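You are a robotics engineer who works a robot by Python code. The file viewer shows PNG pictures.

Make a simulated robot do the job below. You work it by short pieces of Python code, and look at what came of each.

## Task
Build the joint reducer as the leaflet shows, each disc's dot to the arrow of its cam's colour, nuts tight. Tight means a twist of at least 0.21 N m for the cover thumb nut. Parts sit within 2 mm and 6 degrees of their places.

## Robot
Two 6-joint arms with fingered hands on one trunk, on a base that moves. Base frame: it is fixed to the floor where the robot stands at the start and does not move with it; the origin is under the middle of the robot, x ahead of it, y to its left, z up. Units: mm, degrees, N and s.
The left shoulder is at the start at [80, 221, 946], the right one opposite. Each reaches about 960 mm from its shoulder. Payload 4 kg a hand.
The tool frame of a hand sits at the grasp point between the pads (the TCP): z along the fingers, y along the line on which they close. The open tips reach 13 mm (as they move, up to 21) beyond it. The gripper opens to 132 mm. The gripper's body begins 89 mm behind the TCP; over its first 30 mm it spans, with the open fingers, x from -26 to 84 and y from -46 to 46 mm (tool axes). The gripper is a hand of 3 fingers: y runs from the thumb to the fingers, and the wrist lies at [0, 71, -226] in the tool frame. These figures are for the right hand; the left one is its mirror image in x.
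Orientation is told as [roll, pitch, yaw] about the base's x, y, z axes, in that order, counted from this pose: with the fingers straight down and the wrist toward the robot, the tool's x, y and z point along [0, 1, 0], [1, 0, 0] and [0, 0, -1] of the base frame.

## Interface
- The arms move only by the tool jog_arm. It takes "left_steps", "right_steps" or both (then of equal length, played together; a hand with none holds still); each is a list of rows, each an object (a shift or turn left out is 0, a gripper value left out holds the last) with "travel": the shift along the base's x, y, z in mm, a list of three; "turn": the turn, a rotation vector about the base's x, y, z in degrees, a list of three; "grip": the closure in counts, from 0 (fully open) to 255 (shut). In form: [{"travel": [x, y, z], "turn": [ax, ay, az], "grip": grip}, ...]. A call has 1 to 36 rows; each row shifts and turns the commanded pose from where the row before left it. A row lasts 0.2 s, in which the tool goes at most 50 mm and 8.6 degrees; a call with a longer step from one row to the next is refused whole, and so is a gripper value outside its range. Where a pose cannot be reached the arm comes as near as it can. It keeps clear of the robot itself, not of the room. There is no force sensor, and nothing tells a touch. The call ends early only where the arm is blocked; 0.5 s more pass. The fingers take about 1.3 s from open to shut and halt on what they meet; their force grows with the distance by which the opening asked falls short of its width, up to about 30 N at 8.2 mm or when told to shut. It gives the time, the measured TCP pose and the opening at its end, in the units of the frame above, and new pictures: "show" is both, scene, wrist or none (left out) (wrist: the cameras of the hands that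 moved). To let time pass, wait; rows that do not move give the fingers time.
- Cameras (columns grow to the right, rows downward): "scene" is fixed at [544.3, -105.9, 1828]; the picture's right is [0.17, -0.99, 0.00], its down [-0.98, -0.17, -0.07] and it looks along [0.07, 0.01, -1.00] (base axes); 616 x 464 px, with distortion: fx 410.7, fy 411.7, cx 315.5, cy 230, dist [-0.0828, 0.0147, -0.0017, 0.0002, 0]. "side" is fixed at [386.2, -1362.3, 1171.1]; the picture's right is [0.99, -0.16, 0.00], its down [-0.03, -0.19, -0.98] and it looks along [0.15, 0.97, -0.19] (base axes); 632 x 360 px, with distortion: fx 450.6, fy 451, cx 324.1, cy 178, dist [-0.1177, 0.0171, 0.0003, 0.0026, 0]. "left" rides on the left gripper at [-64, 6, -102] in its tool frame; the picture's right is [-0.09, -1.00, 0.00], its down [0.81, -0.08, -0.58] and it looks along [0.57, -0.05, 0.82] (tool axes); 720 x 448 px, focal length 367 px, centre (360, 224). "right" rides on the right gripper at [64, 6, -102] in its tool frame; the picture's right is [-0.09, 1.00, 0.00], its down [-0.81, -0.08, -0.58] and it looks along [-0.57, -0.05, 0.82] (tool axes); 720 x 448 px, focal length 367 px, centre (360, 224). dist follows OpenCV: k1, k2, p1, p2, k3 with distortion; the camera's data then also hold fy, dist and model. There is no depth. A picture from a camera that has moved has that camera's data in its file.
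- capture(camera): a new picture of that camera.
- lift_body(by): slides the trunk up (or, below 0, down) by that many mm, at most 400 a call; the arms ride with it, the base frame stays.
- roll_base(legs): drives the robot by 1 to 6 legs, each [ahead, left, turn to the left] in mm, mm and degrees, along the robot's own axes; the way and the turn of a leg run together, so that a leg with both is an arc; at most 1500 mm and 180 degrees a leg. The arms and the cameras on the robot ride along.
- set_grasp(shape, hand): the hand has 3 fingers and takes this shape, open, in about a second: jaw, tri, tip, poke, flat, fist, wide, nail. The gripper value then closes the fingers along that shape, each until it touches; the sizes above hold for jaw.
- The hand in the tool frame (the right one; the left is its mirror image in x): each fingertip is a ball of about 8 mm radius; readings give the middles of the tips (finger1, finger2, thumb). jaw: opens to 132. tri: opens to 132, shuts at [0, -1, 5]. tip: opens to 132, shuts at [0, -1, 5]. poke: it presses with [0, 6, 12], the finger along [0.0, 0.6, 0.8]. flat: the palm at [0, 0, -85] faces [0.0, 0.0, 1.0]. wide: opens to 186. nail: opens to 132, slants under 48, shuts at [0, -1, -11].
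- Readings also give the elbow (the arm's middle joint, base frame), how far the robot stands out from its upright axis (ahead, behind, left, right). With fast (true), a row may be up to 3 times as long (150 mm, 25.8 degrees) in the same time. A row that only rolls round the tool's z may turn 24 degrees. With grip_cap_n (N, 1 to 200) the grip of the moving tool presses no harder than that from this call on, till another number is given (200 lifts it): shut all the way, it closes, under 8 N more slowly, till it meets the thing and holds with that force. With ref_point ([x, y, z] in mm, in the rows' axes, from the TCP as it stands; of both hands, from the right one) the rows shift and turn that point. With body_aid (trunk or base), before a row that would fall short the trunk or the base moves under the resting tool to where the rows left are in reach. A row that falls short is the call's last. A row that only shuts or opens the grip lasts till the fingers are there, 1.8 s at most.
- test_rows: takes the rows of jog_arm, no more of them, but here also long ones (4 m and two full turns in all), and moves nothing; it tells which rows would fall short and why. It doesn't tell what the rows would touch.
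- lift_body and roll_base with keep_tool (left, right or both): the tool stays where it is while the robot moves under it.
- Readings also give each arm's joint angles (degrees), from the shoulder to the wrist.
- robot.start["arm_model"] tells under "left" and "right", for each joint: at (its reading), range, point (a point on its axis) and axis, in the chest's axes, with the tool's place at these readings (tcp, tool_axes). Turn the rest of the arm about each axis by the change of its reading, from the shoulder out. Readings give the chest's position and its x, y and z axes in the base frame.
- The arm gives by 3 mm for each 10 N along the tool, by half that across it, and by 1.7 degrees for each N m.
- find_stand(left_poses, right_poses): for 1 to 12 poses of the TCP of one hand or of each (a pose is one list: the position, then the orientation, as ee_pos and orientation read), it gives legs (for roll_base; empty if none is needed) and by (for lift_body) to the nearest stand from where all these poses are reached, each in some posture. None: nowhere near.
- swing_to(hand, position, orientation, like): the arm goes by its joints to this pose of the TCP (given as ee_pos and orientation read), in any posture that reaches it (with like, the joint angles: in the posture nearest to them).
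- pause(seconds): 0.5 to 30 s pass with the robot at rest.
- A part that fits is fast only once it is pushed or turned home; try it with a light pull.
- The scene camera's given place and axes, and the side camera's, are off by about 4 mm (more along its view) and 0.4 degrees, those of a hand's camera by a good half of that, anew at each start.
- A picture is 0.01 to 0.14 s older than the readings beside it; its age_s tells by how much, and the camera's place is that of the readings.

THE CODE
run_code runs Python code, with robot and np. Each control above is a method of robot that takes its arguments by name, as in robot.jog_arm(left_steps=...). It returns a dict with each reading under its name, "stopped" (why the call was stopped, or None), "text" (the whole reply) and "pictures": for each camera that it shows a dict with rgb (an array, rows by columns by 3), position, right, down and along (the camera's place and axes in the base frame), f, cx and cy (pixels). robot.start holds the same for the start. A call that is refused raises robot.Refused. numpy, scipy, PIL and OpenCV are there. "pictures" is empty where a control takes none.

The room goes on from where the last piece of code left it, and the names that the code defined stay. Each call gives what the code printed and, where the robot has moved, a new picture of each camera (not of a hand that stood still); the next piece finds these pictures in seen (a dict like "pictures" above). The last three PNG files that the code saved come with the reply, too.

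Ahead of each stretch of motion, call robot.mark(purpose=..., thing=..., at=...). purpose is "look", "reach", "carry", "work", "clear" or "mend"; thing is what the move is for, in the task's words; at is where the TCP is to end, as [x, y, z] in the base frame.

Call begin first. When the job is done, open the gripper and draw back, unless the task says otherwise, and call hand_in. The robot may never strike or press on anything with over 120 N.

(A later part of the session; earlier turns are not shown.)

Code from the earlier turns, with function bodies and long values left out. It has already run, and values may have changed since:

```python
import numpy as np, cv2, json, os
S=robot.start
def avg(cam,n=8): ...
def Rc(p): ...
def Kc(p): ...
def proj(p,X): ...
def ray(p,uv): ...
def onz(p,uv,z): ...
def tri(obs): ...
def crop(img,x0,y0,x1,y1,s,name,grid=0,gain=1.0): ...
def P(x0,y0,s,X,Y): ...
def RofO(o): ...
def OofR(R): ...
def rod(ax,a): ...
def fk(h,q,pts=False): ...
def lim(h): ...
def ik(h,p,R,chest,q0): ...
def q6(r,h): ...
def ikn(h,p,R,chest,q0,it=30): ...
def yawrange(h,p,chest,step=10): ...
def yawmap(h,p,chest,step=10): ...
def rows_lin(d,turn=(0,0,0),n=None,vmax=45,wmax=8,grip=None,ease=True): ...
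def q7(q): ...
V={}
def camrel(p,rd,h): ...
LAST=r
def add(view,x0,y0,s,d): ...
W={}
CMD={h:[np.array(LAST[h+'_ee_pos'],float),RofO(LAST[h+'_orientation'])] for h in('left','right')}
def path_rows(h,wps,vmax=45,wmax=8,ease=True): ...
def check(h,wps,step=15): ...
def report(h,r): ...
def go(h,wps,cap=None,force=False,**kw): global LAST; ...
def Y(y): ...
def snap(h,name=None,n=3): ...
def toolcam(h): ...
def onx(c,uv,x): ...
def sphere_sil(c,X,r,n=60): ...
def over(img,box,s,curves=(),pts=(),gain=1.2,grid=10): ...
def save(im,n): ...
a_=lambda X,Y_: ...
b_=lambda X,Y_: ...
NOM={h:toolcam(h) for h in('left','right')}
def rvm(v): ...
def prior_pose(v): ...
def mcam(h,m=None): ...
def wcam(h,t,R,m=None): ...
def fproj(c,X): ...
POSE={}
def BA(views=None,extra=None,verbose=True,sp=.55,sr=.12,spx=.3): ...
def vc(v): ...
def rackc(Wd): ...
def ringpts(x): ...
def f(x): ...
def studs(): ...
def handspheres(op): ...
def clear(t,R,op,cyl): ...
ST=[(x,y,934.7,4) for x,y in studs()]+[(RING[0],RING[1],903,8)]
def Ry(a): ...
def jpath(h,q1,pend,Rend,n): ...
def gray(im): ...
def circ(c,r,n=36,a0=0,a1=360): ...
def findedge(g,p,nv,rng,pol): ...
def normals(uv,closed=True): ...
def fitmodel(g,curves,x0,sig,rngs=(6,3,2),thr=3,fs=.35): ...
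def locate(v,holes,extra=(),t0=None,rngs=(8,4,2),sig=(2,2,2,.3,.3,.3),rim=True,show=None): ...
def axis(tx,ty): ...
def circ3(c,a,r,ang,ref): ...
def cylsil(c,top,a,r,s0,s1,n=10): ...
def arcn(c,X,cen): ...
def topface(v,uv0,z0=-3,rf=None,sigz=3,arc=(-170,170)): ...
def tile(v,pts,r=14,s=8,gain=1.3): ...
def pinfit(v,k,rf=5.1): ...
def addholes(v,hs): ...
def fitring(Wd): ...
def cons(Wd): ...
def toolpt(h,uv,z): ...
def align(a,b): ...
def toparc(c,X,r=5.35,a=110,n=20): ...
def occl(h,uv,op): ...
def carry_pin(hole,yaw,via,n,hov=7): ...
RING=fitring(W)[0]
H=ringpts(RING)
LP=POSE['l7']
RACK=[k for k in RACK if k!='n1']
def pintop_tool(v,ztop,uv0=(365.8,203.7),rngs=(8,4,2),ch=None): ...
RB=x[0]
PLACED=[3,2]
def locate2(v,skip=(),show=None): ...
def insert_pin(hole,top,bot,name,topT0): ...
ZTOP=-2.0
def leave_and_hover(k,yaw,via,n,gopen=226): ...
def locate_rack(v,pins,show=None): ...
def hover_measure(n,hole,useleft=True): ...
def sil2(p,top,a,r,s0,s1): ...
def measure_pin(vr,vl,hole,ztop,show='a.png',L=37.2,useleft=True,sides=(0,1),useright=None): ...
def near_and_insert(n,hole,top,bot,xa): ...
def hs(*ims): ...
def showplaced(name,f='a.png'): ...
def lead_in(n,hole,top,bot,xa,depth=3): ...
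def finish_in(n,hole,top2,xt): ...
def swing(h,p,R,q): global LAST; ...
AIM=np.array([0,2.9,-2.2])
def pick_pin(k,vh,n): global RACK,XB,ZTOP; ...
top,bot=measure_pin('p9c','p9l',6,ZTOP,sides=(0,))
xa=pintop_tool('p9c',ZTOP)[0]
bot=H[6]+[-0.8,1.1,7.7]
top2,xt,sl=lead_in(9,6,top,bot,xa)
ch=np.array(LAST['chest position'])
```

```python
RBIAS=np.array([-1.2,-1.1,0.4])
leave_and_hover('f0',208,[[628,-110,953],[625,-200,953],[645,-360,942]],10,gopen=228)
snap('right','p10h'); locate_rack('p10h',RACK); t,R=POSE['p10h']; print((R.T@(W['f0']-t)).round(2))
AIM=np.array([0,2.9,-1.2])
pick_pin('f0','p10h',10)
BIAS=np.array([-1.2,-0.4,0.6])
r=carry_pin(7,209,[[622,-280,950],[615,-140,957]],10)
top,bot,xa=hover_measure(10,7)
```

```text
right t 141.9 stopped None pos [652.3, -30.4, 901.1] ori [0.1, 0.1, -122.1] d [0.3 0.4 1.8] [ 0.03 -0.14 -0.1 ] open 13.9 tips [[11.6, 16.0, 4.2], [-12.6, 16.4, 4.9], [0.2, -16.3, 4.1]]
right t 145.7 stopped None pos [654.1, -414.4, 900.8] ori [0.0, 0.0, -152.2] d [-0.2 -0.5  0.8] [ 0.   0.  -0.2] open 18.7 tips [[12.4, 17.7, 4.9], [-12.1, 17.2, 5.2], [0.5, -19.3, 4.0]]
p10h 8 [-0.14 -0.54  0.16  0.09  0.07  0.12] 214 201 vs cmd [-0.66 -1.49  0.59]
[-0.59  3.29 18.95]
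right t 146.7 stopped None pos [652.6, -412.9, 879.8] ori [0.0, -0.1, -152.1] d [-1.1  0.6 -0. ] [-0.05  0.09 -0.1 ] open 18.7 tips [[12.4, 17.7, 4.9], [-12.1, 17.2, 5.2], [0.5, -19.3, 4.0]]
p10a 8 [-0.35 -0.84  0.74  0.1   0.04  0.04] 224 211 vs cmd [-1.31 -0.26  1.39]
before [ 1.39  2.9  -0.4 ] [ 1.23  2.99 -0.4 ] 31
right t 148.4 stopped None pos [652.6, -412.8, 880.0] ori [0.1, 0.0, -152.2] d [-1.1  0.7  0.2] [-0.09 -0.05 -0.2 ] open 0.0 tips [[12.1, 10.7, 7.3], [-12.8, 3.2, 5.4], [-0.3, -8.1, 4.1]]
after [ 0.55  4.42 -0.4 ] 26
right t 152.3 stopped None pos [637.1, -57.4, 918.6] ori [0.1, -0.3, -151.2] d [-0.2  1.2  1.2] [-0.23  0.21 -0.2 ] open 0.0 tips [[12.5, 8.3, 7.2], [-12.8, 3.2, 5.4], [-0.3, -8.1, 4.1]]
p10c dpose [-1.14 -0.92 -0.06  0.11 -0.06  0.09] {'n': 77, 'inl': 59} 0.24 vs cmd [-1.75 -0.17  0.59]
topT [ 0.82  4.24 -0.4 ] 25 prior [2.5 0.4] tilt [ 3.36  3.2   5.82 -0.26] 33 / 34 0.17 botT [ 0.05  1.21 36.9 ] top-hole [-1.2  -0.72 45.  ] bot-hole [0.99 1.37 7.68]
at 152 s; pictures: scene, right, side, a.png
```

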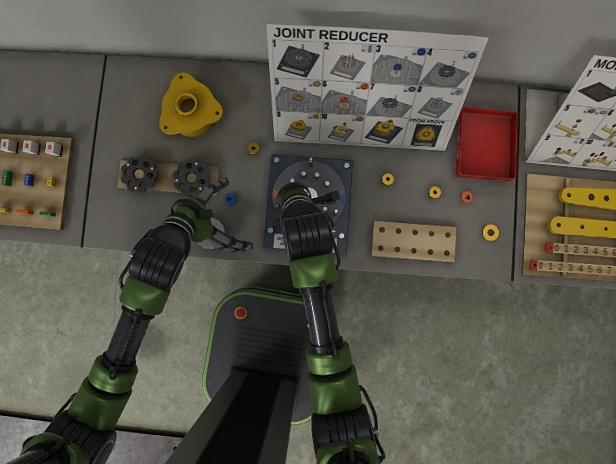

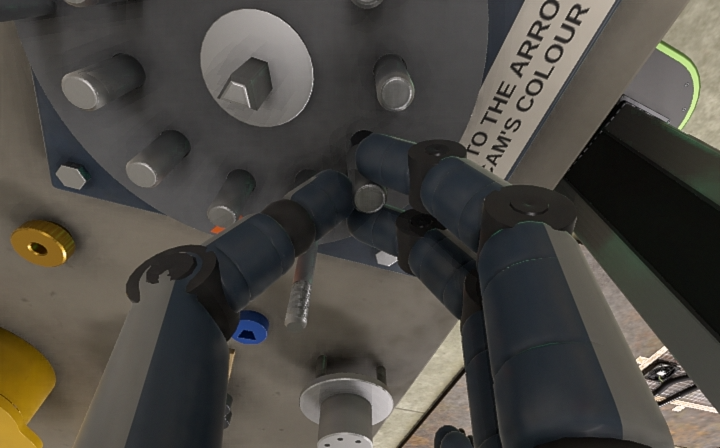

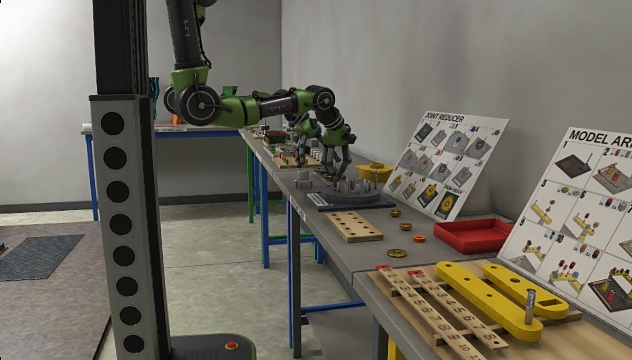

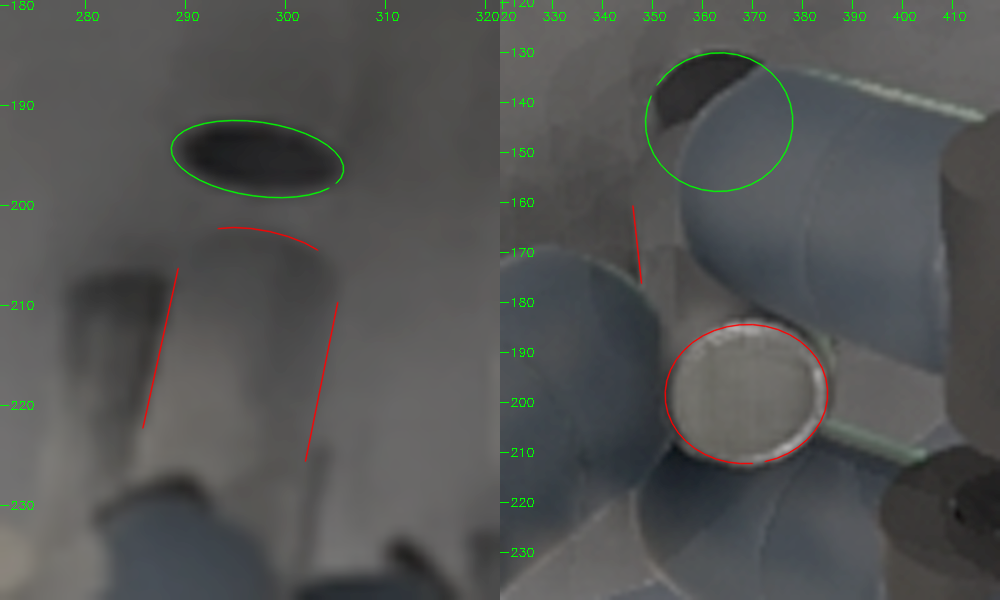

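```python
t,R=POSE['p10c']; m=mcam('right'); cu=[]
for j,bx in enumerate((0.05,1.3)):
    b=np.array([bx,1.21,36.9]); a=b-xa; a/=np.linalg.norm(a)
    cu.append((fproj(m,circ3(b-a*1,a,6,np.linspace(-100,10,30),np.array([1.,0,0]))),j)); cu.append((fproj(m,circ3(b-a*1,a,6,np.linspace(-10,100,30),np.array([1.,0,0]))),j))
im=snap('right',None,10)['rgb']; im2=np.clip((im.astype(float)-20)*4,0,255).astype(np.uint8)
save(hs(over(im2,(335,120,385,185),12,cu,gain=1,grid=5),over(im2,(335,120,385,185),12,gain=1,grid=5)),'a.png')
# centre boss
def fitboss(vs):
    def curves(x):
        out=[]
        for v in vs:
            c=vc(v); X=circ([RING[0]+x[2],RING[1]+x[3],RING[2]+x[1]],x[0],48); uv,n=arcn(c,X,RING[:3]); k=K[v]; out.append((uv[k],-1,n[k],GG[v]))
        return out
    K={};GG={}
    for v in vs:
        c=vc(v); uv=fproj(c,circ(RING[:3]+[0,0,1],20,48)); K[v]=(~occl('right',uv,2))&(uv[:,1]>8); GG[v]=gray(V[v]['rgb'])
    return fitmodel(None,curves,[20,1,0,0],[2,2,.3,.3],(6,3,2))
x,info=fitboss(['r6','r7','r16','r17','p6c','p7c']); print(x.round(2),info['n'],info['inl'],info['rms']); BOSS=x
```

```text
[20.88  2.06 -0.08 -0.1 ] 196 193 0.18709796316678257
at 152 s; pictures: a.png
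```

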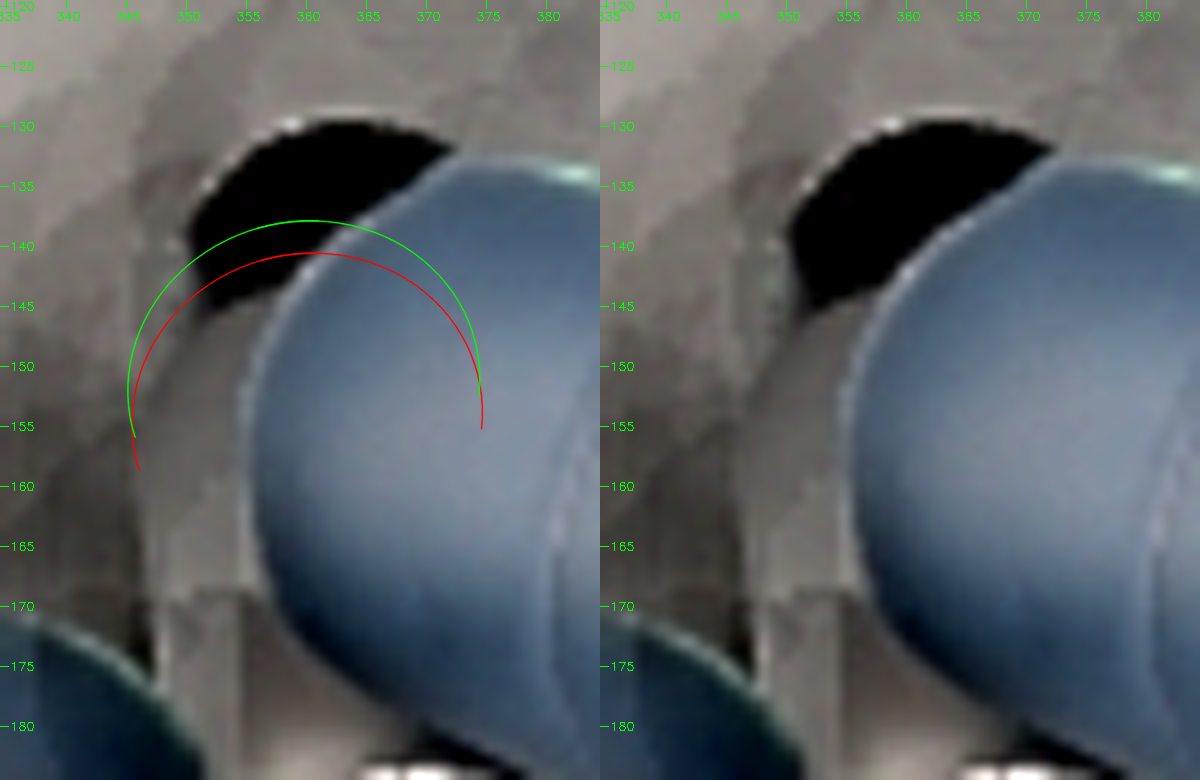

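```python
USEBOSS=True
def locate2(v,skip=(),show=None,rngs=(6,3,2),sig=(1,1,1,.15,.15,.15),mask=None):
    p=V[v];h=p['hand'];t,R=prior_pose(p); g=gray(p['rgb']); op=p['rd'][h+'_opening']; c0=wcam(h,t,R); feats=[]
    def vis(X):
        uv=fproj(c0,X); ok=(~occl(h,uv,op))&(uv[:,0]>6)&(uv[:,0]<714)&(uv[:,1]>6)&(uv[:,1]<442)
        return ok if mask is None else ok&mask(uv)
    for i in range(10):
        if i in skip: continue
        if i in PLACED:
            X=circ3(H[i]+[0,0,29],np.array([0,0,1.]),5.15,np.linspace(-110,110,14),H[i]-c0['position']); ok=vis(X)
            if ok.sum()>8: feats.append((X,ok,-1,H[i]+[0,0,29]))
        else:
            X=circ(H[i],6.32,28); ok=vis(X)
            if ok.sum()>8: feats.append((X,ok,1,H[i]))
    X=circ(RING[:3],RB,160); ok=vis(X); feats.append((X,ok,0,RING[:3]))
    if USEBOSS:
        X=circ(RING[:3]+[0,0,2.06],20.88,48); ok=vis(X)
        if ok.sum()>4: feats.append((X,ok,-1,RING[:3]))
    def curves(x):
        c=wcam(h,t+x[:3],rvm(x[3:6])@R); out=[]
        for X,ok,pol,cen in feats:
            uv,n=arcn(c,X,cen); out.append((uv[ok],pol,n[ok]))
        return out
    x,info=fitmodel(g,curves,np.zeros(6),sig,rngs)
    POSE[v]=(t+x[:3],rvm(x[3:6])@R); print(v,'dpose',x.round(2),{k:info[k] for k in('n','inl')},round(info['rms'],2),'vs cmd',(POSE[v][0]-p['cmd'][0]).round(2))
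    if show: save(over(p['rgb'],(0,0,720,448),2,pts=info['pts'],grid=0),show)
locate2('p10c',skip=[7]); t,R=POSE['p10c']; top=t+R@xa; bot=t+R@np.array([-0.8,1.2,36.9]); print((bot-H[7]).round(2))
top2,xt,sl=lead_in(10,7,top,bot,xa)
```

```text
p10c dpose [-1.01 -0.82 -0.05  0.04 -0.03  0.1 ] {'n': 135, 'inl': 111} 0.25 vs cmd [-1.61 -0.07  0.6 ]
[0.7  2.17 7.7 ]
right t 153.6 stopped None pos [637.9, -60.8, 907.6] ori [0.1, -0.3, -151.2] d [ 1.3 -0.   0.9] [-0.23  0.21 -0.2 ] open 0.0 tips [[12.5, 8.3, 7.2], [-12.8, 3.2, 5.4], [-0.3, -8.1, 4.1]]
p10e dpose [-0.93  0.41 -0.55  0.05 -0.08  0.06] {'n': 127, 'inl': 105} 0.25 vs cmd [-0.66 -0.13  0.34]
shift [0.05 0.12 0.  ] 26 bot-hole [ 0.97 -0.06 -3.26] top-hole [-0.9  -2.96 34.05]
at 154 s; pictures: scene, right, side, a.png
```

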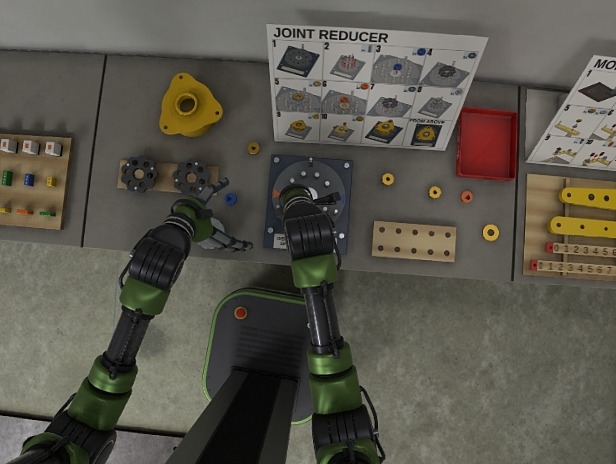

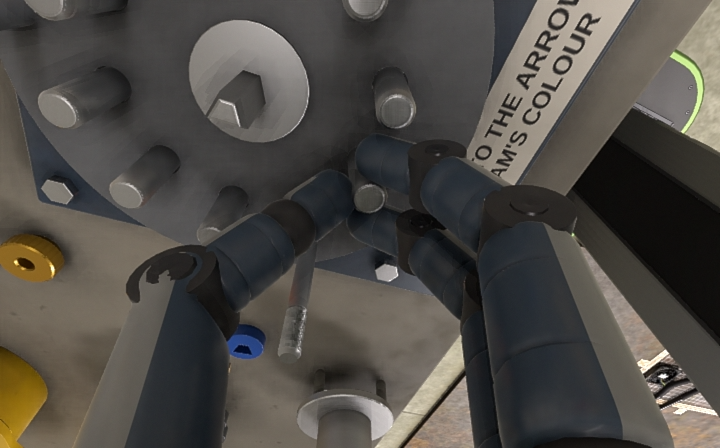

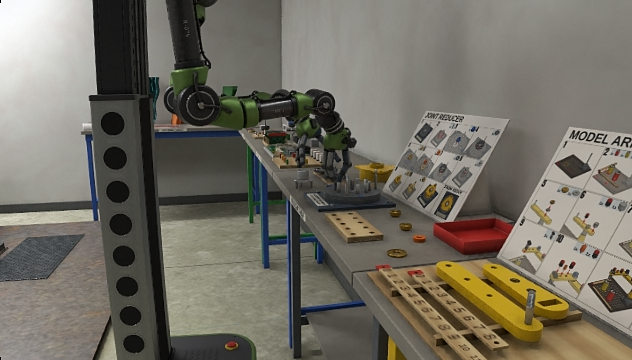

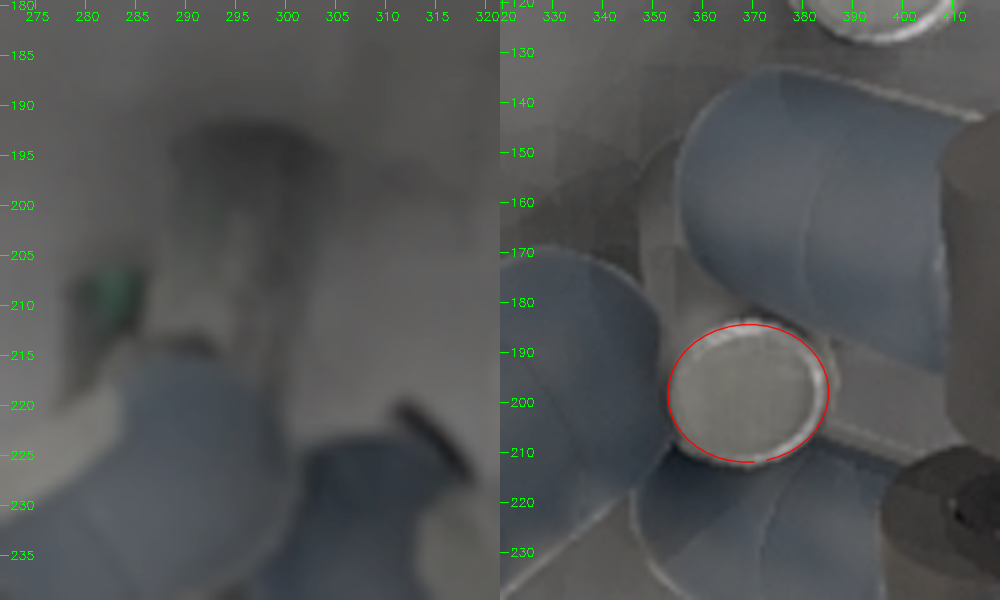

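```python
et=top2-H[7]; p0=CMD['right'][0]
go('right',[(p0+[0.3,1.2,-1],None,None,3),(p0+[0.3,2.0,-3.3],None,None,2.5)],ease=False)
v='p10d'; snap('right',v); locate2(v,skip=[7]); t,R=POSE[v]
x2,inl,cu=pintop_tool(v,ZTOP,tuple(fproj(mcam('right'),xt)[0])); print((x2-xt).round(2),inl,(t+R@x2-H[7]).round(2))
azr=-66.8; Rmr=Y(azr+270)@Ry(-25)
camr=np.array([RING[0]+240*np.cos(np.radians(azr)),RING[1]+240*np.sin(np.radians(azr)),1012]); tmr=camr-Rmr@NOM['right']['position']
q,e,mg=ikn('right',tmr,Rmr,LAST['chest position'],q6(LAST,'right'),60); print(tmr.round(),OofR(Rmr).round(),q.round(),e,mg,(np.array(S['right_fingertips'])@Rmr.T+tmr).round())
print(fproj(wcam('right',tmr,Rmr),H).round().tolist())
p0=CMD['right'][0]
wps=[(p0+[0,0,20],None,None,12),(np.r_[p0[:2],957],None,None,25),([680,-130,960],Y(208)@Ry(-10),120),(tmr,Rmr,0)]
print(check('right',wps))
```

```text
right t 154.3 stopped None pos [636.3, -58.6, 904.1] ori [0.1, -0.4, -151.2] d [-0.6  0.2  0.7] [-0.28  0.3  -0.2 ] open 0.0 tips [[12.5, 8.3, 7.2], [-12.8, 3.2, 5.4], [-0.3, -8.1, 4.1]]
p10d dpose [-0.67 -0.45 -0.16  0.08 -0.11  0.04] {'n': 129, 'inl': 110} 0.25 vs cmd [-1.86 -0.53 -0.  ]
[-0.24 -0.03  0.  ] 36 [-1.88 -1.13 30.42]
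[ 742. -197.  947.] [ -25.    0. -157.] [ 11.  20.  74.  41. -72. 150.] 0.015186083376661172 22.33478086607039 [[ 677. -234.  937.]
 [ 668. -215.  947.]
 [ 810. -166.  943.]]
[[398.0, 181.0], [350.0, 185.0], [317.0, 203.0], [312.0, 225.0], [330.0, 242.0], [362.0, 249.0], [397.0, 246.0], [428.0, 234.0], [444.0, 215.0], [435.0, 194.0]]
(np.float64(2.1), np.float64(0.0), array([ 11.,  20.,  74.,  41., -72., 150.]))
at 154 s; pictures: scene, right, side
```

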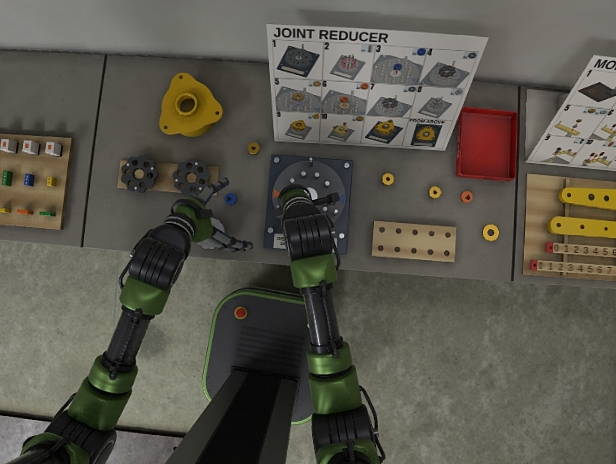

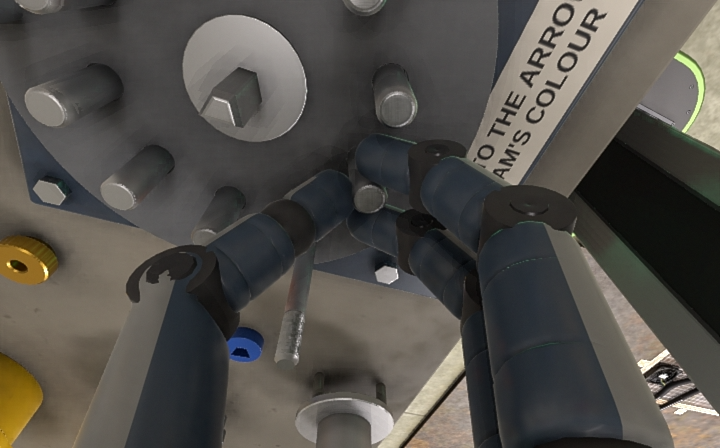

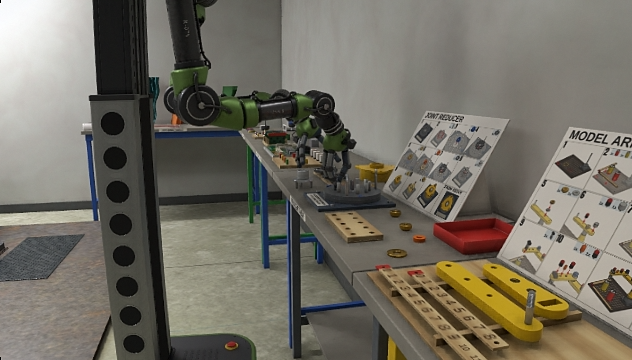

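```python
PLACED.append(7)
robot.mark(purpose='clear',thing='ring pin 10',at=[float(x) for x in tmr])
go('right',[(p0,None,230)])
go('right',[(p0+[0,0,20],None,None,12),(np.r_[p0[:2],960],None,None,25),([685,-130,966],Y(209)@Ry(-10),130),(tmr,Rmr,0)])
snap('right','rm0',6); showplaced('lm0','b.png')
_hs=handspheres
def handspheres(op):
    if op<40: return _hs(op)
    k=(op-23)/2; out=[]; u=min((op-23)/109,1)
    th=[((0,-19.7-k,4),8.5),((0,-30.5-u*40.5,-11-5*u),10),((0,-49.4-u*14,-40.5-8*u),13),((0,-34,-89),13)]
    chains=[th]+[[((s*12.3,20+k,5),8.5),((s*12,33.6+u*40,-12-4*u),11),((s*12,44+u*20,-44.7-4*u),13),((s*12,32,-89),13)] for s in(1,-1)]
    for c in chains:
        for (a,ra),(b,rb) in zip(c[:-1],c[1:]):
            for w in np.linspace(0,1,7): out.append(np.r_[np.array(a)*(1-w)+np.array(b)*w,ra*(1-w)+rb*w])
    return np.array(out)
locate2('rm0'); c=vc('rm0')
save(over(V['rm0']['rgb'],(250,140,510,310),5,[fproj(c,circ(H[i]+[0,0,29],5.1)) for i in range(10)]+[fproj(c,circ(RING[:3],RB,90))],gain=1.4),'a.png')
```

```text
right t 155.5 stopped None pos [636.4, -58.3, 904.2] ori [0.1, -0.3, -151.2] d [-0.5  0.5  0.8] [-0.23  0.21 -0.2 ] open 15.2 tips [[12.1, 14.9, 4.6], [-12.3, 15.9, 4.5], [0.4, -17.0, 4.2]]
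right t 157.9 stopped None pos [740.9, -196.7, 949.4] ori [-24.9, 0.2, -156.9] d [-0.8  0.7  2.9] [-0.01 -0.22 -0.1 ] open 130.8 tips [[12.5, 74.0, 4.8], [-11.3, 73.9, 4.7], [0.0, -74.7, 4.2]]
rm0 dpose [ 0.12 -0.36 -1.61  0.2   0.11  0.01] {'n': 291, 'inl': 235} 0.26 vs cmd [-1.78  0.02  0.73]
at 158 s; pictures: scene, right, side, b.png, a.png
```

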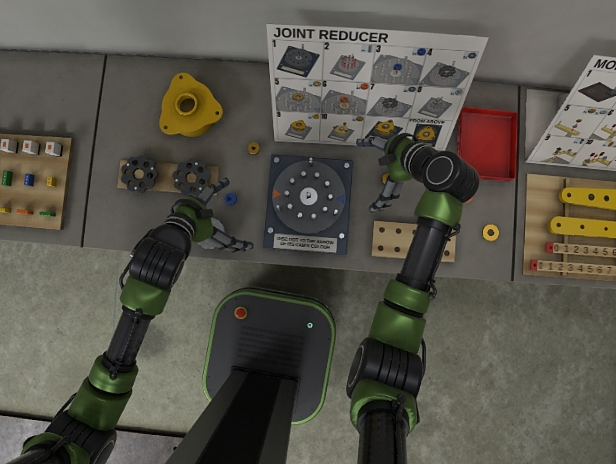

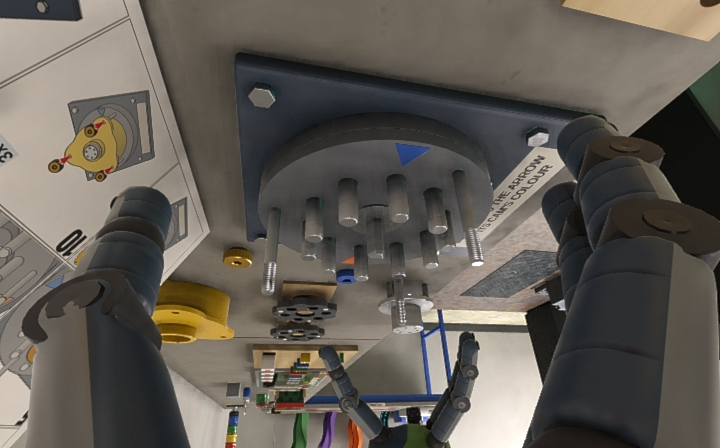

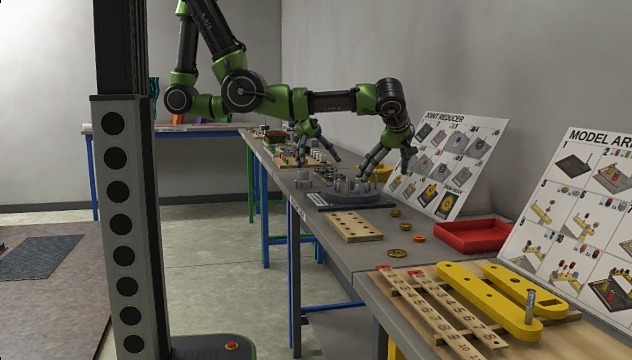

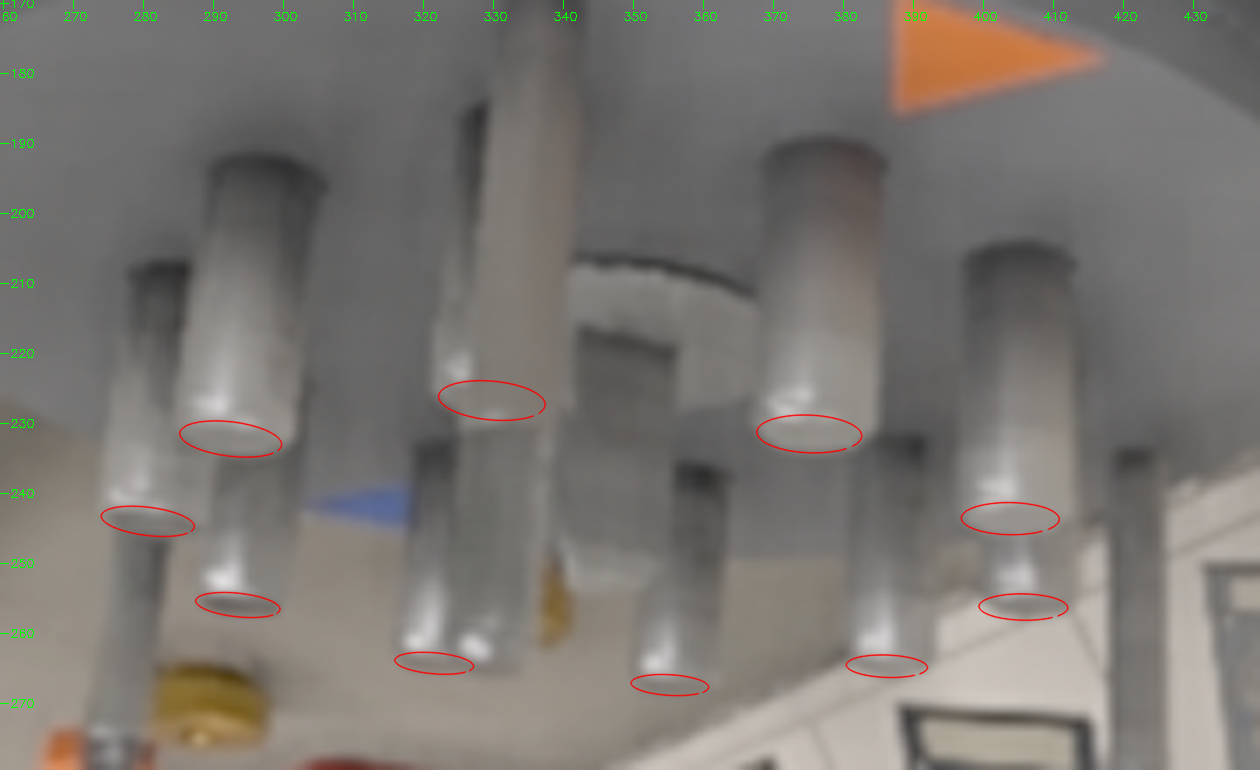

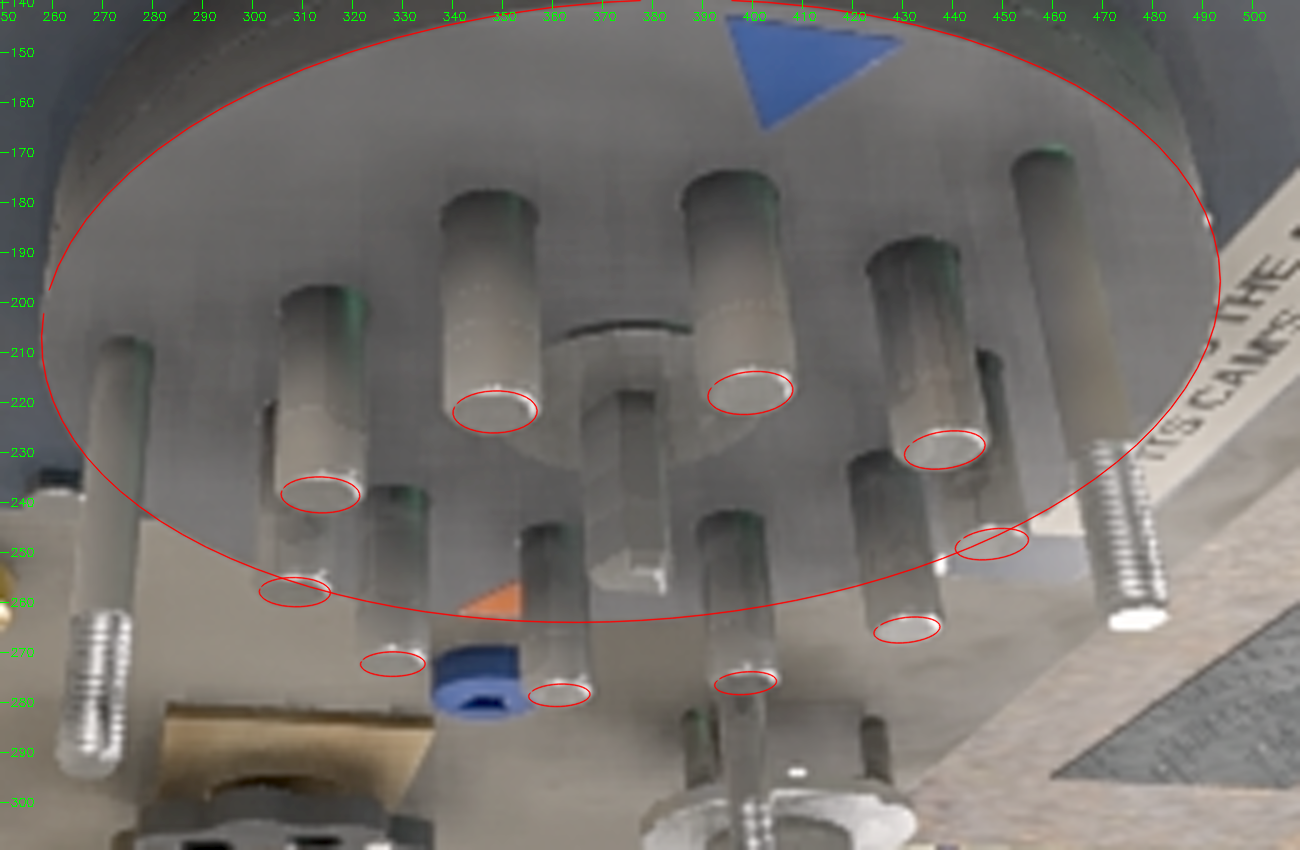

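```python
def ortho(v,c0,half,s,gain=1.3,curves=(),grid=5,cam=None,ang=0):
    """top view at height c0[2]: image up = base +x, right = base -y"""
    n=int(2*half*s); a=(np.arange(n)+.5)/s-half; U,Vv=np.meshgrid(a,a)
    ca,sa=np.cos(np.radians(ang)),np.sin(np.radians(ang)); dx=-Vv; dy=-U
    X=np.c_[c0[0]+(ca*dx-sa*dy).ravel(),c0[1]+(sa*dx+ca*dy).ravel(),np.full(n*n,c0[2])]
    uv=fproj(vc(v) if cam is None else cam,X).reshape(n,n,2).astype(np.float32)
    im=cv2.remap(V[v]['rgb'],uv[...,0],uv[...,1],cv2.INTER_CUBIC); im=np.ascontiguousarray(np.clip(255*(im/255.)**(1/gain),0,255).astype(np.uint8))
    cols=[(255,0,0),(0,255,0),(255,255,0),(0,255,255),(255,0,255)]
    for cu in curves:
        col=cols[0]
        if isinstance(cu,tuple): cu,ci=cu; col=cols[ci]
        d=np.array(cu)[:,:2]-np.array(c0[:2]); ex=ca*d[:,0]+sa*d[:,1]; ey=-sa*d[:,0]+ca*d[:,1]
        q=np.c_[(half-ey)*s-.5,(half-ex)*s-.5]; cv2.polylines(im,[np.round(q*16).astype(np.int32)],False,col,1,cv2.LINE_AA,4)
    if grid:
        for k in range(-int(half//grid)*grid,int(half)+1,grid):
            p_=int((half+k)*s); cv2.line(im,(p_,0),(p_,7),(0,255,0),1); cv2.line(im,(0,p_),(7,p_),(0,255,0),1)
            cv2.putText(im,str(-k),(p_-8,18),0,.35,(0,255,0),1); cv2.putText(im,str(-k),(9,p_+4),0,.35,(0,255,0),1)
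    cv2.putText(im,v,(n-70,n-8),0,.5,(255,255,0),1)
    return im
for v,hl in(('r6',[0,1,2,3,4,5]),('r7',[0,1,2,4])): locate(v,hl)
locate2('p9c',skip=[6,7]); locate2('p9d',skip=[6,7])
sc_=RING[:3]+[0,0,30]
save(hs(*[ortho(v,sc_,14,13,ang=5.2) for v in('r6','r7','p9c','p9d')]),'a.png')
PLACED0=PLACED.copy()
bc=np.array([654,113,852.]); 
save(hs(*[ortho(v,bc,25,7,ang=5.2) for v in('p7c','p7d','p10c','rm0')]),'b.png')
oc=np.array([752,-450,852.])
save(hs(*[ortho(v,oc,25,7,ang=5.2) for v in('r1','r2','p8h','p8a')]),'c.png')
```

```text
r6 dpose [-0.4  -0.23  0.63  0.07  0.12  0.03  6.3 ] {'n': 144, 'inl': 143, 'rms': 0.1692565276024097}
r7 dpose [-0.24 -0.07  0.31  0.13 -0.09  0.09  6.34] {'n': 112, 'inl': 112, 'rms': 0.15429002387599738}
p9c dpose [-0.26 -0.67 -0.78  0.01  0.08  0.14] {'n': 102, 'inl': 78} 0.24 vs cmd [-1.61 -0.96  1.13]
p9d dpose [-0.51 -0.67 -0.4   0.07  0.04 -0.13] {'n': 99, 'inl': 76} 0.25 vs cmd [-0.78 -0.12  0.71]
at 158 s; pictures: a.png, b.png, c.png
```

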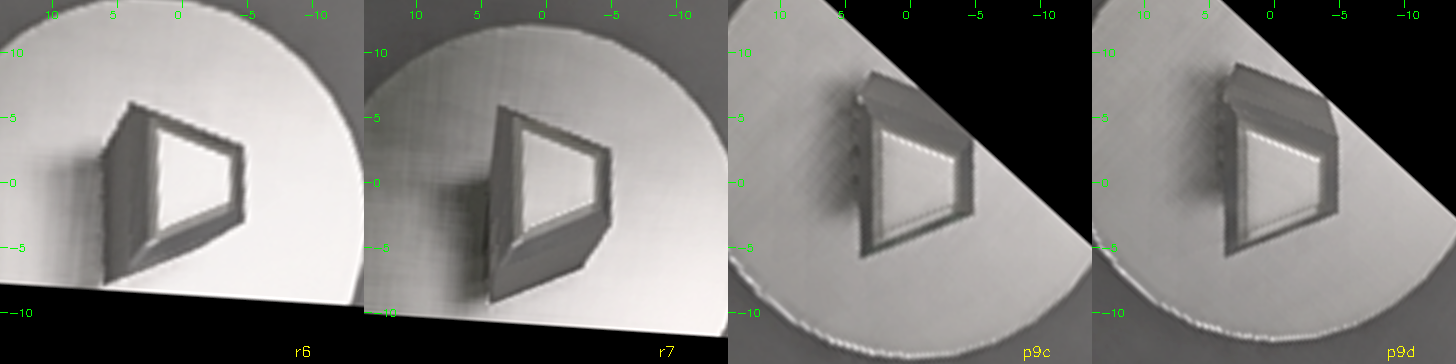

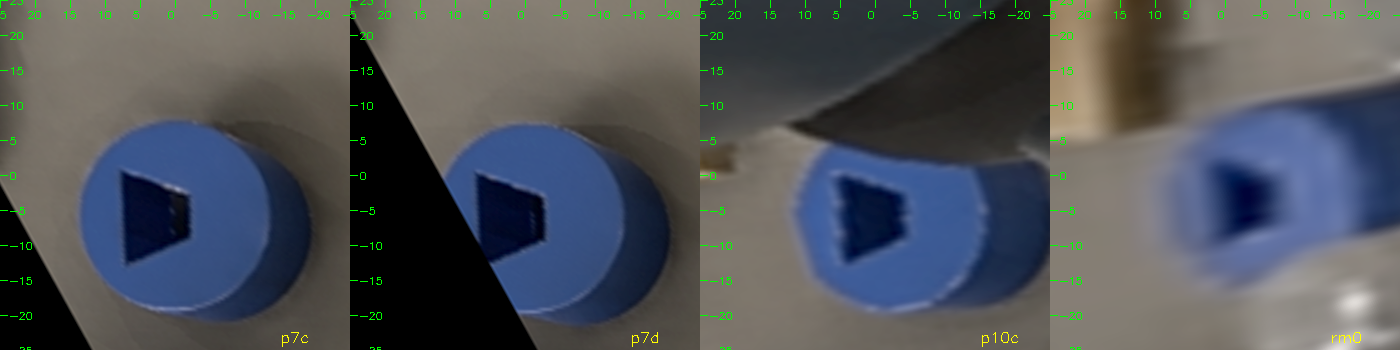

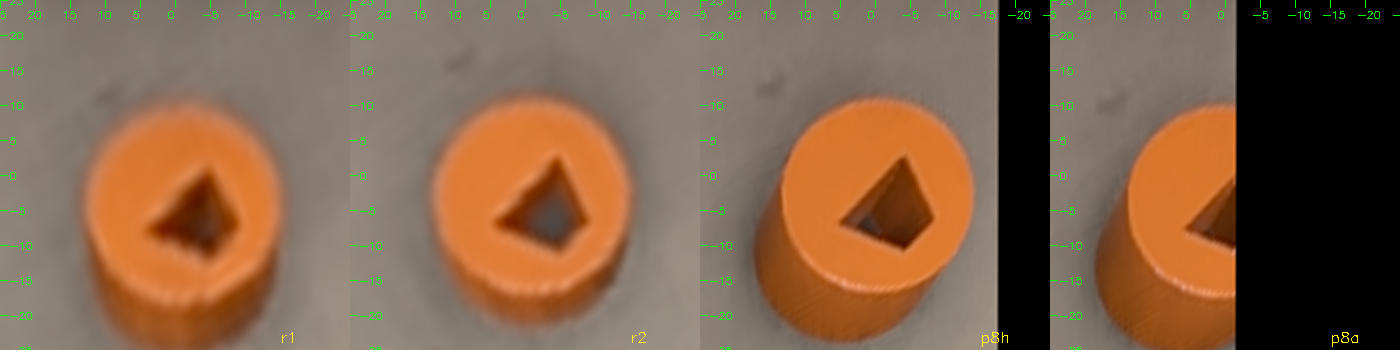

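```python
def trap(c,ang,wide,narrow,d0,d1,z,n=5,inset=.18):
    """trapezoid about axis point c; ang = direction of the narrow side; wide side at -d0, narrow side at +d1. returns list of edges"""
    u=np.array([np.cos(np.radians(ang)),np.sin(np.radians(ang))]);w=np.array([-u[1],u[0]])
    C=[c[:2]-d0*u+wide/2*w,c[:2]-d0*u-wide/2*w,c[:2]+d1*u-narrow/2*w,c[:2]+d1*u+narrow/2*w]
    s=np.linspace(inset,1-inset,n)[:,None]
    return [np.c_[C[i]*(1-s)+C[(i+1)%4]*s,np.full(n,z)] for i in range(4)]
def chroma(v,kind):
    im=V[v]['rgb'].astype(float)
    return im[...,2]-im[...,0] if kind=='blue' else im[...,0]-im[...,2]
def fitcam(vs,x0,kind,sig=(3,3,3,.7,8,1,1,1,1,3),rngs=(8,4,2),bottom=True):
    GG={v:chroma(v,kind) for v in vs}; G2={v:V[v]['rgb'][...,2 if kind=='blue' else 0].astype(float) for v in vs}; CC={v:vc(v) for v in vs}
    def curves(x):
        out=[]; c=x[:3]; u=np.array([np.cos(np.radians(x[4])),np.sin(np.radians(x[4])),0]); ax=c-u*3*(1 if kind=='blue' else -1)
        for v in vs:
            cam=CC[v]; d=c-cam['position']
            uv,n=arcn(cam,circ3(c,np.array([0,0,1.]),x[3],np.linspace(0,360,40,endpoint=False),d),c); 
            far=np.r_[0:10,31:40]; near=np.r_[12:29]
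            out.append((uv[far],-1,n[far],GG[v])); out.append((uv[near],-1,n[near],G2[v]))
            if bottom:
                b=np.r_[c[:2],x[9]]; uv,n=arcn(cam,circ3(b,np.array([0,0,1.]),x[3],np.linspace(-60,60,12),-d),b); out.append((uv,-1,n,GG[v]))
            for E in trap(ax,x[4],x[5],x[6],x[7],x[8],c[2]):
                uv,n=arcn(cam,E,np.r_[ax[:2],c[2]]); out.append((uv,1,n,G2[v]))
        return out
    x,info=fitmodel(None,curves,x0,sig,rngs); print(kind,x.round(2),info['n'],info['inl'],round(info['rms'],2)); return x
def camcurves(x,kind):
    u=np.array([np.cos(np.radians(x[4])),np.sin(np.radians(x[4])),0]); ax=x[:3]-u*3*(1 if kind=='blue' else -1)
    return [circ(x[:3],x[3],60,0,359)]+trap(ax,x[4],x[5],x[6],x[7],x[8],x[2],inset=0)
save(hs(*[ortho(v,[648,115,849],25,7) for v in('p7c','p10c','p10d','rm0')]),'a.png')
save(hs(*[ortho(v,[751,-450,849],25,7) for v in('r1','r2','p8h')]),'b.png')
```

```text
at 158 s; pictures: a.png, b.png
```

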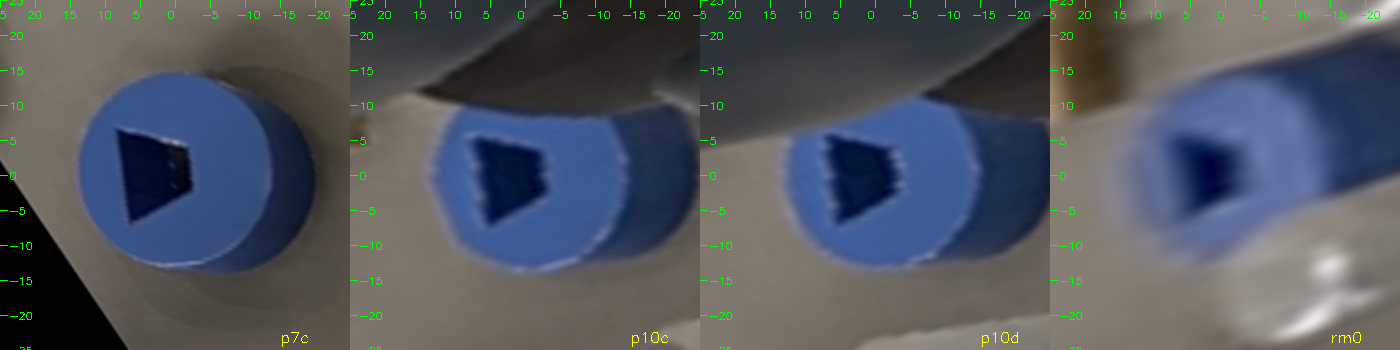

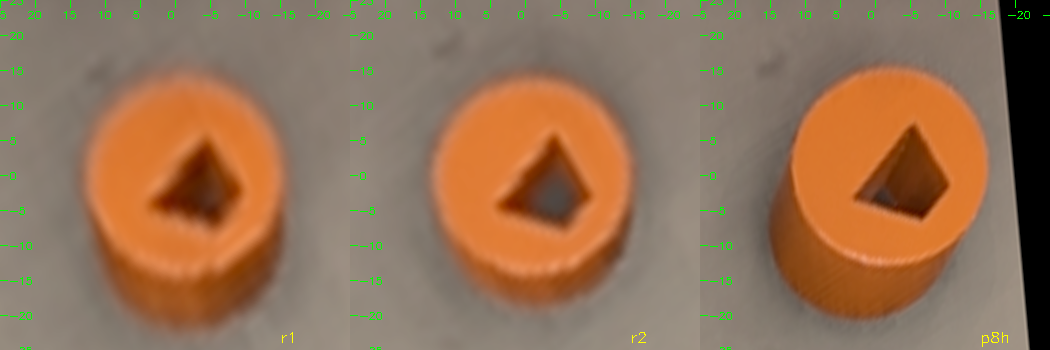

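```python
BC=fitcam(['p7c','p10d'],[648.5,114.6,849.5,13.8,-83,13,6.4,4,5.3,841],'blue',rngs=(4,2,2))
OC=fitcam(['r1','r2','p8h'],[751.3,-451.5,850,13.8,-128,13,6.4,4,5.3,841],'orange',rngs=(4,2,2))
save(hs(*[ortho(v,BC[:3],18,10,curves=camcurves(BC,'blue')) for v in('p7c','p10d')],*[ortho(v,OC[:3],18,10,curves=camcurves(OC,'orange')) for v in('r2','p8h')]),'a.png')
# shaft top face
vs=['r6','r7','p9c','p9d']; GG={v:gray(V[v]['rgb']) for v in vs}
def curves(x):
    out=[]
    for v in vs:
        for E in trap(RING[:3]+[x[6],0,0],x[0],x[1],x[2],x[3],x[4],x[5]):
            uv,n=arcn(vc(v),E,np.r_[RING[:2],x[5]]); out.append((uv,-1,n,GG[v]))
    return out
SH,info=fitmodel(None,curves,[-84.8,8.2,3.8,2,3.6,903.4,0],[5,1,1,1,1,2,.5],(2,1.5,1.5)); print(SH.round(2),info['n'],info['inl'])
save(hs(*[ortho(v,np.r_[RING[:2],SH[5]],10,18,curves=trap(RING[:3]+[SH[6],0,0],*SH[:6],inset=0)+[(e,1) for e in trap(RING[:3],SH[0],*BC[5:9],SH[5],inset=0)]) for v in vs]),'b.png')
```

```text
blue [648.81 115.85 847.94  13.94 -82.21  13.85   6.11   4.55   5.21 839.33] 126 107 0.23
orange [ 749.68 -451.03  851.22   13.79 -127.92   13.63    6.53    4.44    5.25
  842.86] 204 164 0.29
[-8.4770e+01  8.3100e+00  3.9900e+00  1.9700e+00  3.4400e+00  9.0519e+02
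  3.0000e-02] 80 65
at 158 s; pictures: a.png, b.png
```

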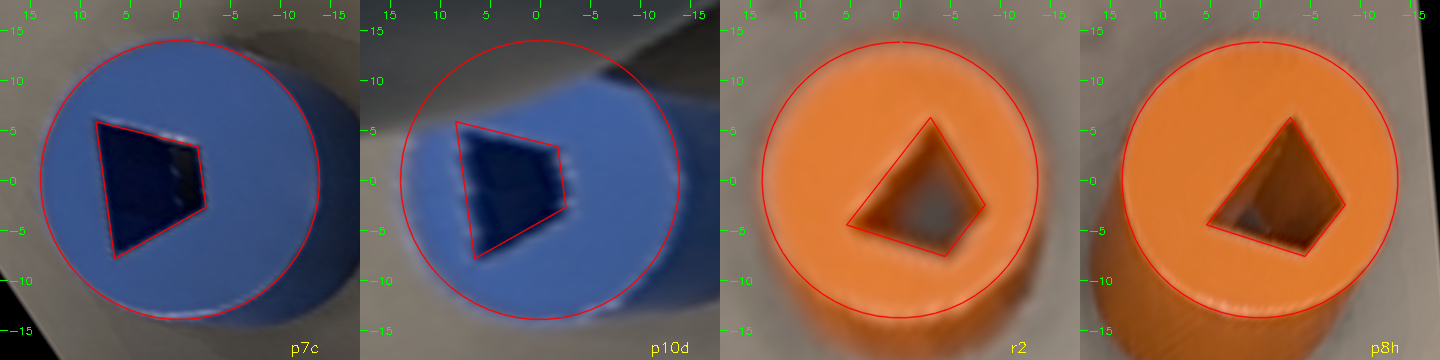

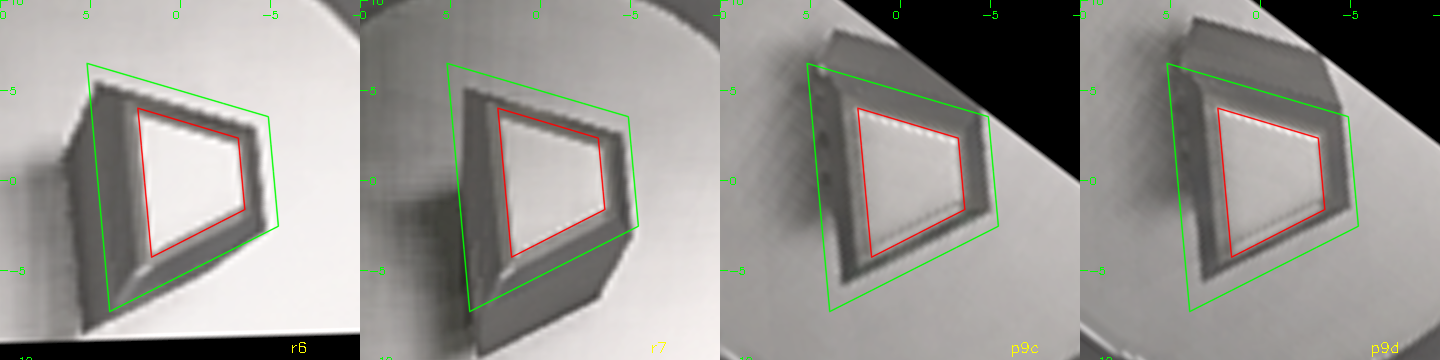

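```python
PINS=[(H[i][0],H[i][1],902.4,6) for i in range(10)]; STU=[(x,y,935.5,4) for x,y in studs()]
cb=RING[:2]+3*np.array([np.cos(np.radians(-84.8)),np.sin(np.radians(-84.8))])
yaws=np.arange(180,280,6); print('    ',' '.join('%3d'%y for y in yaws))
for lift in(0,4,8,12):
    for op in (25,33):
        print(lift,op,' '.join('%3d'%round(clear(np.r_[cb,875.4+13+lift]-Y(y)@[0,1,0],Y(y),op,PINS+STU)) for y in yaws))
ch=LAST['chest position']
print('left maps, index0=-230 ... index5=-180, 14=-90')
for nm,p in(('cam',[649,116,856]),('cam up',[649,116,960]),('ring',[682,-72,895]),('ring up',[682,-72,965]),('disc1',[686,211,872]),('disc2',[674,341,872]),('hub',[562,145,890]),('cover',[849,243,905]),('nutC',[777,79,860])): print(nm.ljust(8),yawmap('left',p,ch))
```

```text
180 186 192 198 204 210 216 222 228 234 240 246 252 258 264 270 276
0 25  -3  -3  -1   0  -1  -3  -5  -4  -3   0   0  -3  -5  -5  -4  -2   0
0 33  -6  -6  -4  -2  -4  -5  -7  -7  -5  -2  -2  -5  -7  -8  -7  -4  -2
4 25  -2  -2   0   2   0  -3  -4  -3  -2   1   0  -2  -4  -4  -3   0   2
4 33  -5  -5  -3   0  -2  -5  -6  -6  -5  -2  -2  -5  -6  -7  -6  -3  -1
8 25   0   0   2   3   1  -1  -1  -1   0   2   1  -1  -2  -2  -1   1   3
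8 33  -3  -2  -1   2   0  -3  -4  -4  -2   0   0  -3  -4  -5  -3  -1   1
12 25   2   3   4   5   3   2   1   2   3   4   3   1   1   1   2   3   4
12 33   0   0   2   4   1  -1  -2  -1   0   2   1  -1  -2  -2  -1   1   3
left maps, index0=-230 ... index5=-180, 14=-90
cam      .....#############........##############...
cam up   .....#########................#########....
ring     ...##############rrrrrrr...................
ring up  ...###########............###########......
disc1    ......#############.........#############..
disc2    ........#############........#############.
hub      .....###########.............###########...
cover    ......#######rrrrrrrrrrrrrrrrrrrrrr.......#
nutC     .....########rrrrrrrrrrrrrrrrrr..........##
at 158 s; pictures: none, as the robot has not moved
```

```python
LB=np.array([-1.4,0,1.4])
R=Y(200.6); tp=np.r_[BC[:2],890]-R@[0,1,0]-LB
robot.mark(purpose='reach',thing='blue cam',at=[649,116,855])
go('left',[([635,105,930],Y(203)@Ry(10),150),(tp,R,172,25)])
snap('left','bc0',6)
locate2('bc0',show='a.png',sig=(1.5,1.5,1.5,.2,.2,.2))
c=mcam('left'); save(over(V['bc0']['rgb'],(240,90,480,260),5,[sphere_sil(c,t,8) for t in LAST['left_fingertips']]+[(fproj(vc('bc0'),e),1) for e in camcurves(BC,'blue')]),'b.png')
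```

```text
left t 159.8 stopped None pos [649.8, 113.9, 889.8] ori [-0.1, 0.2, -159.6] d [-1.3 -2.3  1.2] [ 0.16 -0.15 -0.2 ] open 39.8 tips [[-13.3, 27.7, 5.0], [11.5, 28.3, 4.5], [-0.3, -26.3, 2.8]]
bc0 dpose [ 0.69 -1.05  1.32 -0.19  0.16  0.03] {'n': 66, 'inl': 54} 0.18 vs cmd [-1.18 -2.82  2.65]
at 160 s; pictures: scene, left, side, a.png, b.png
```

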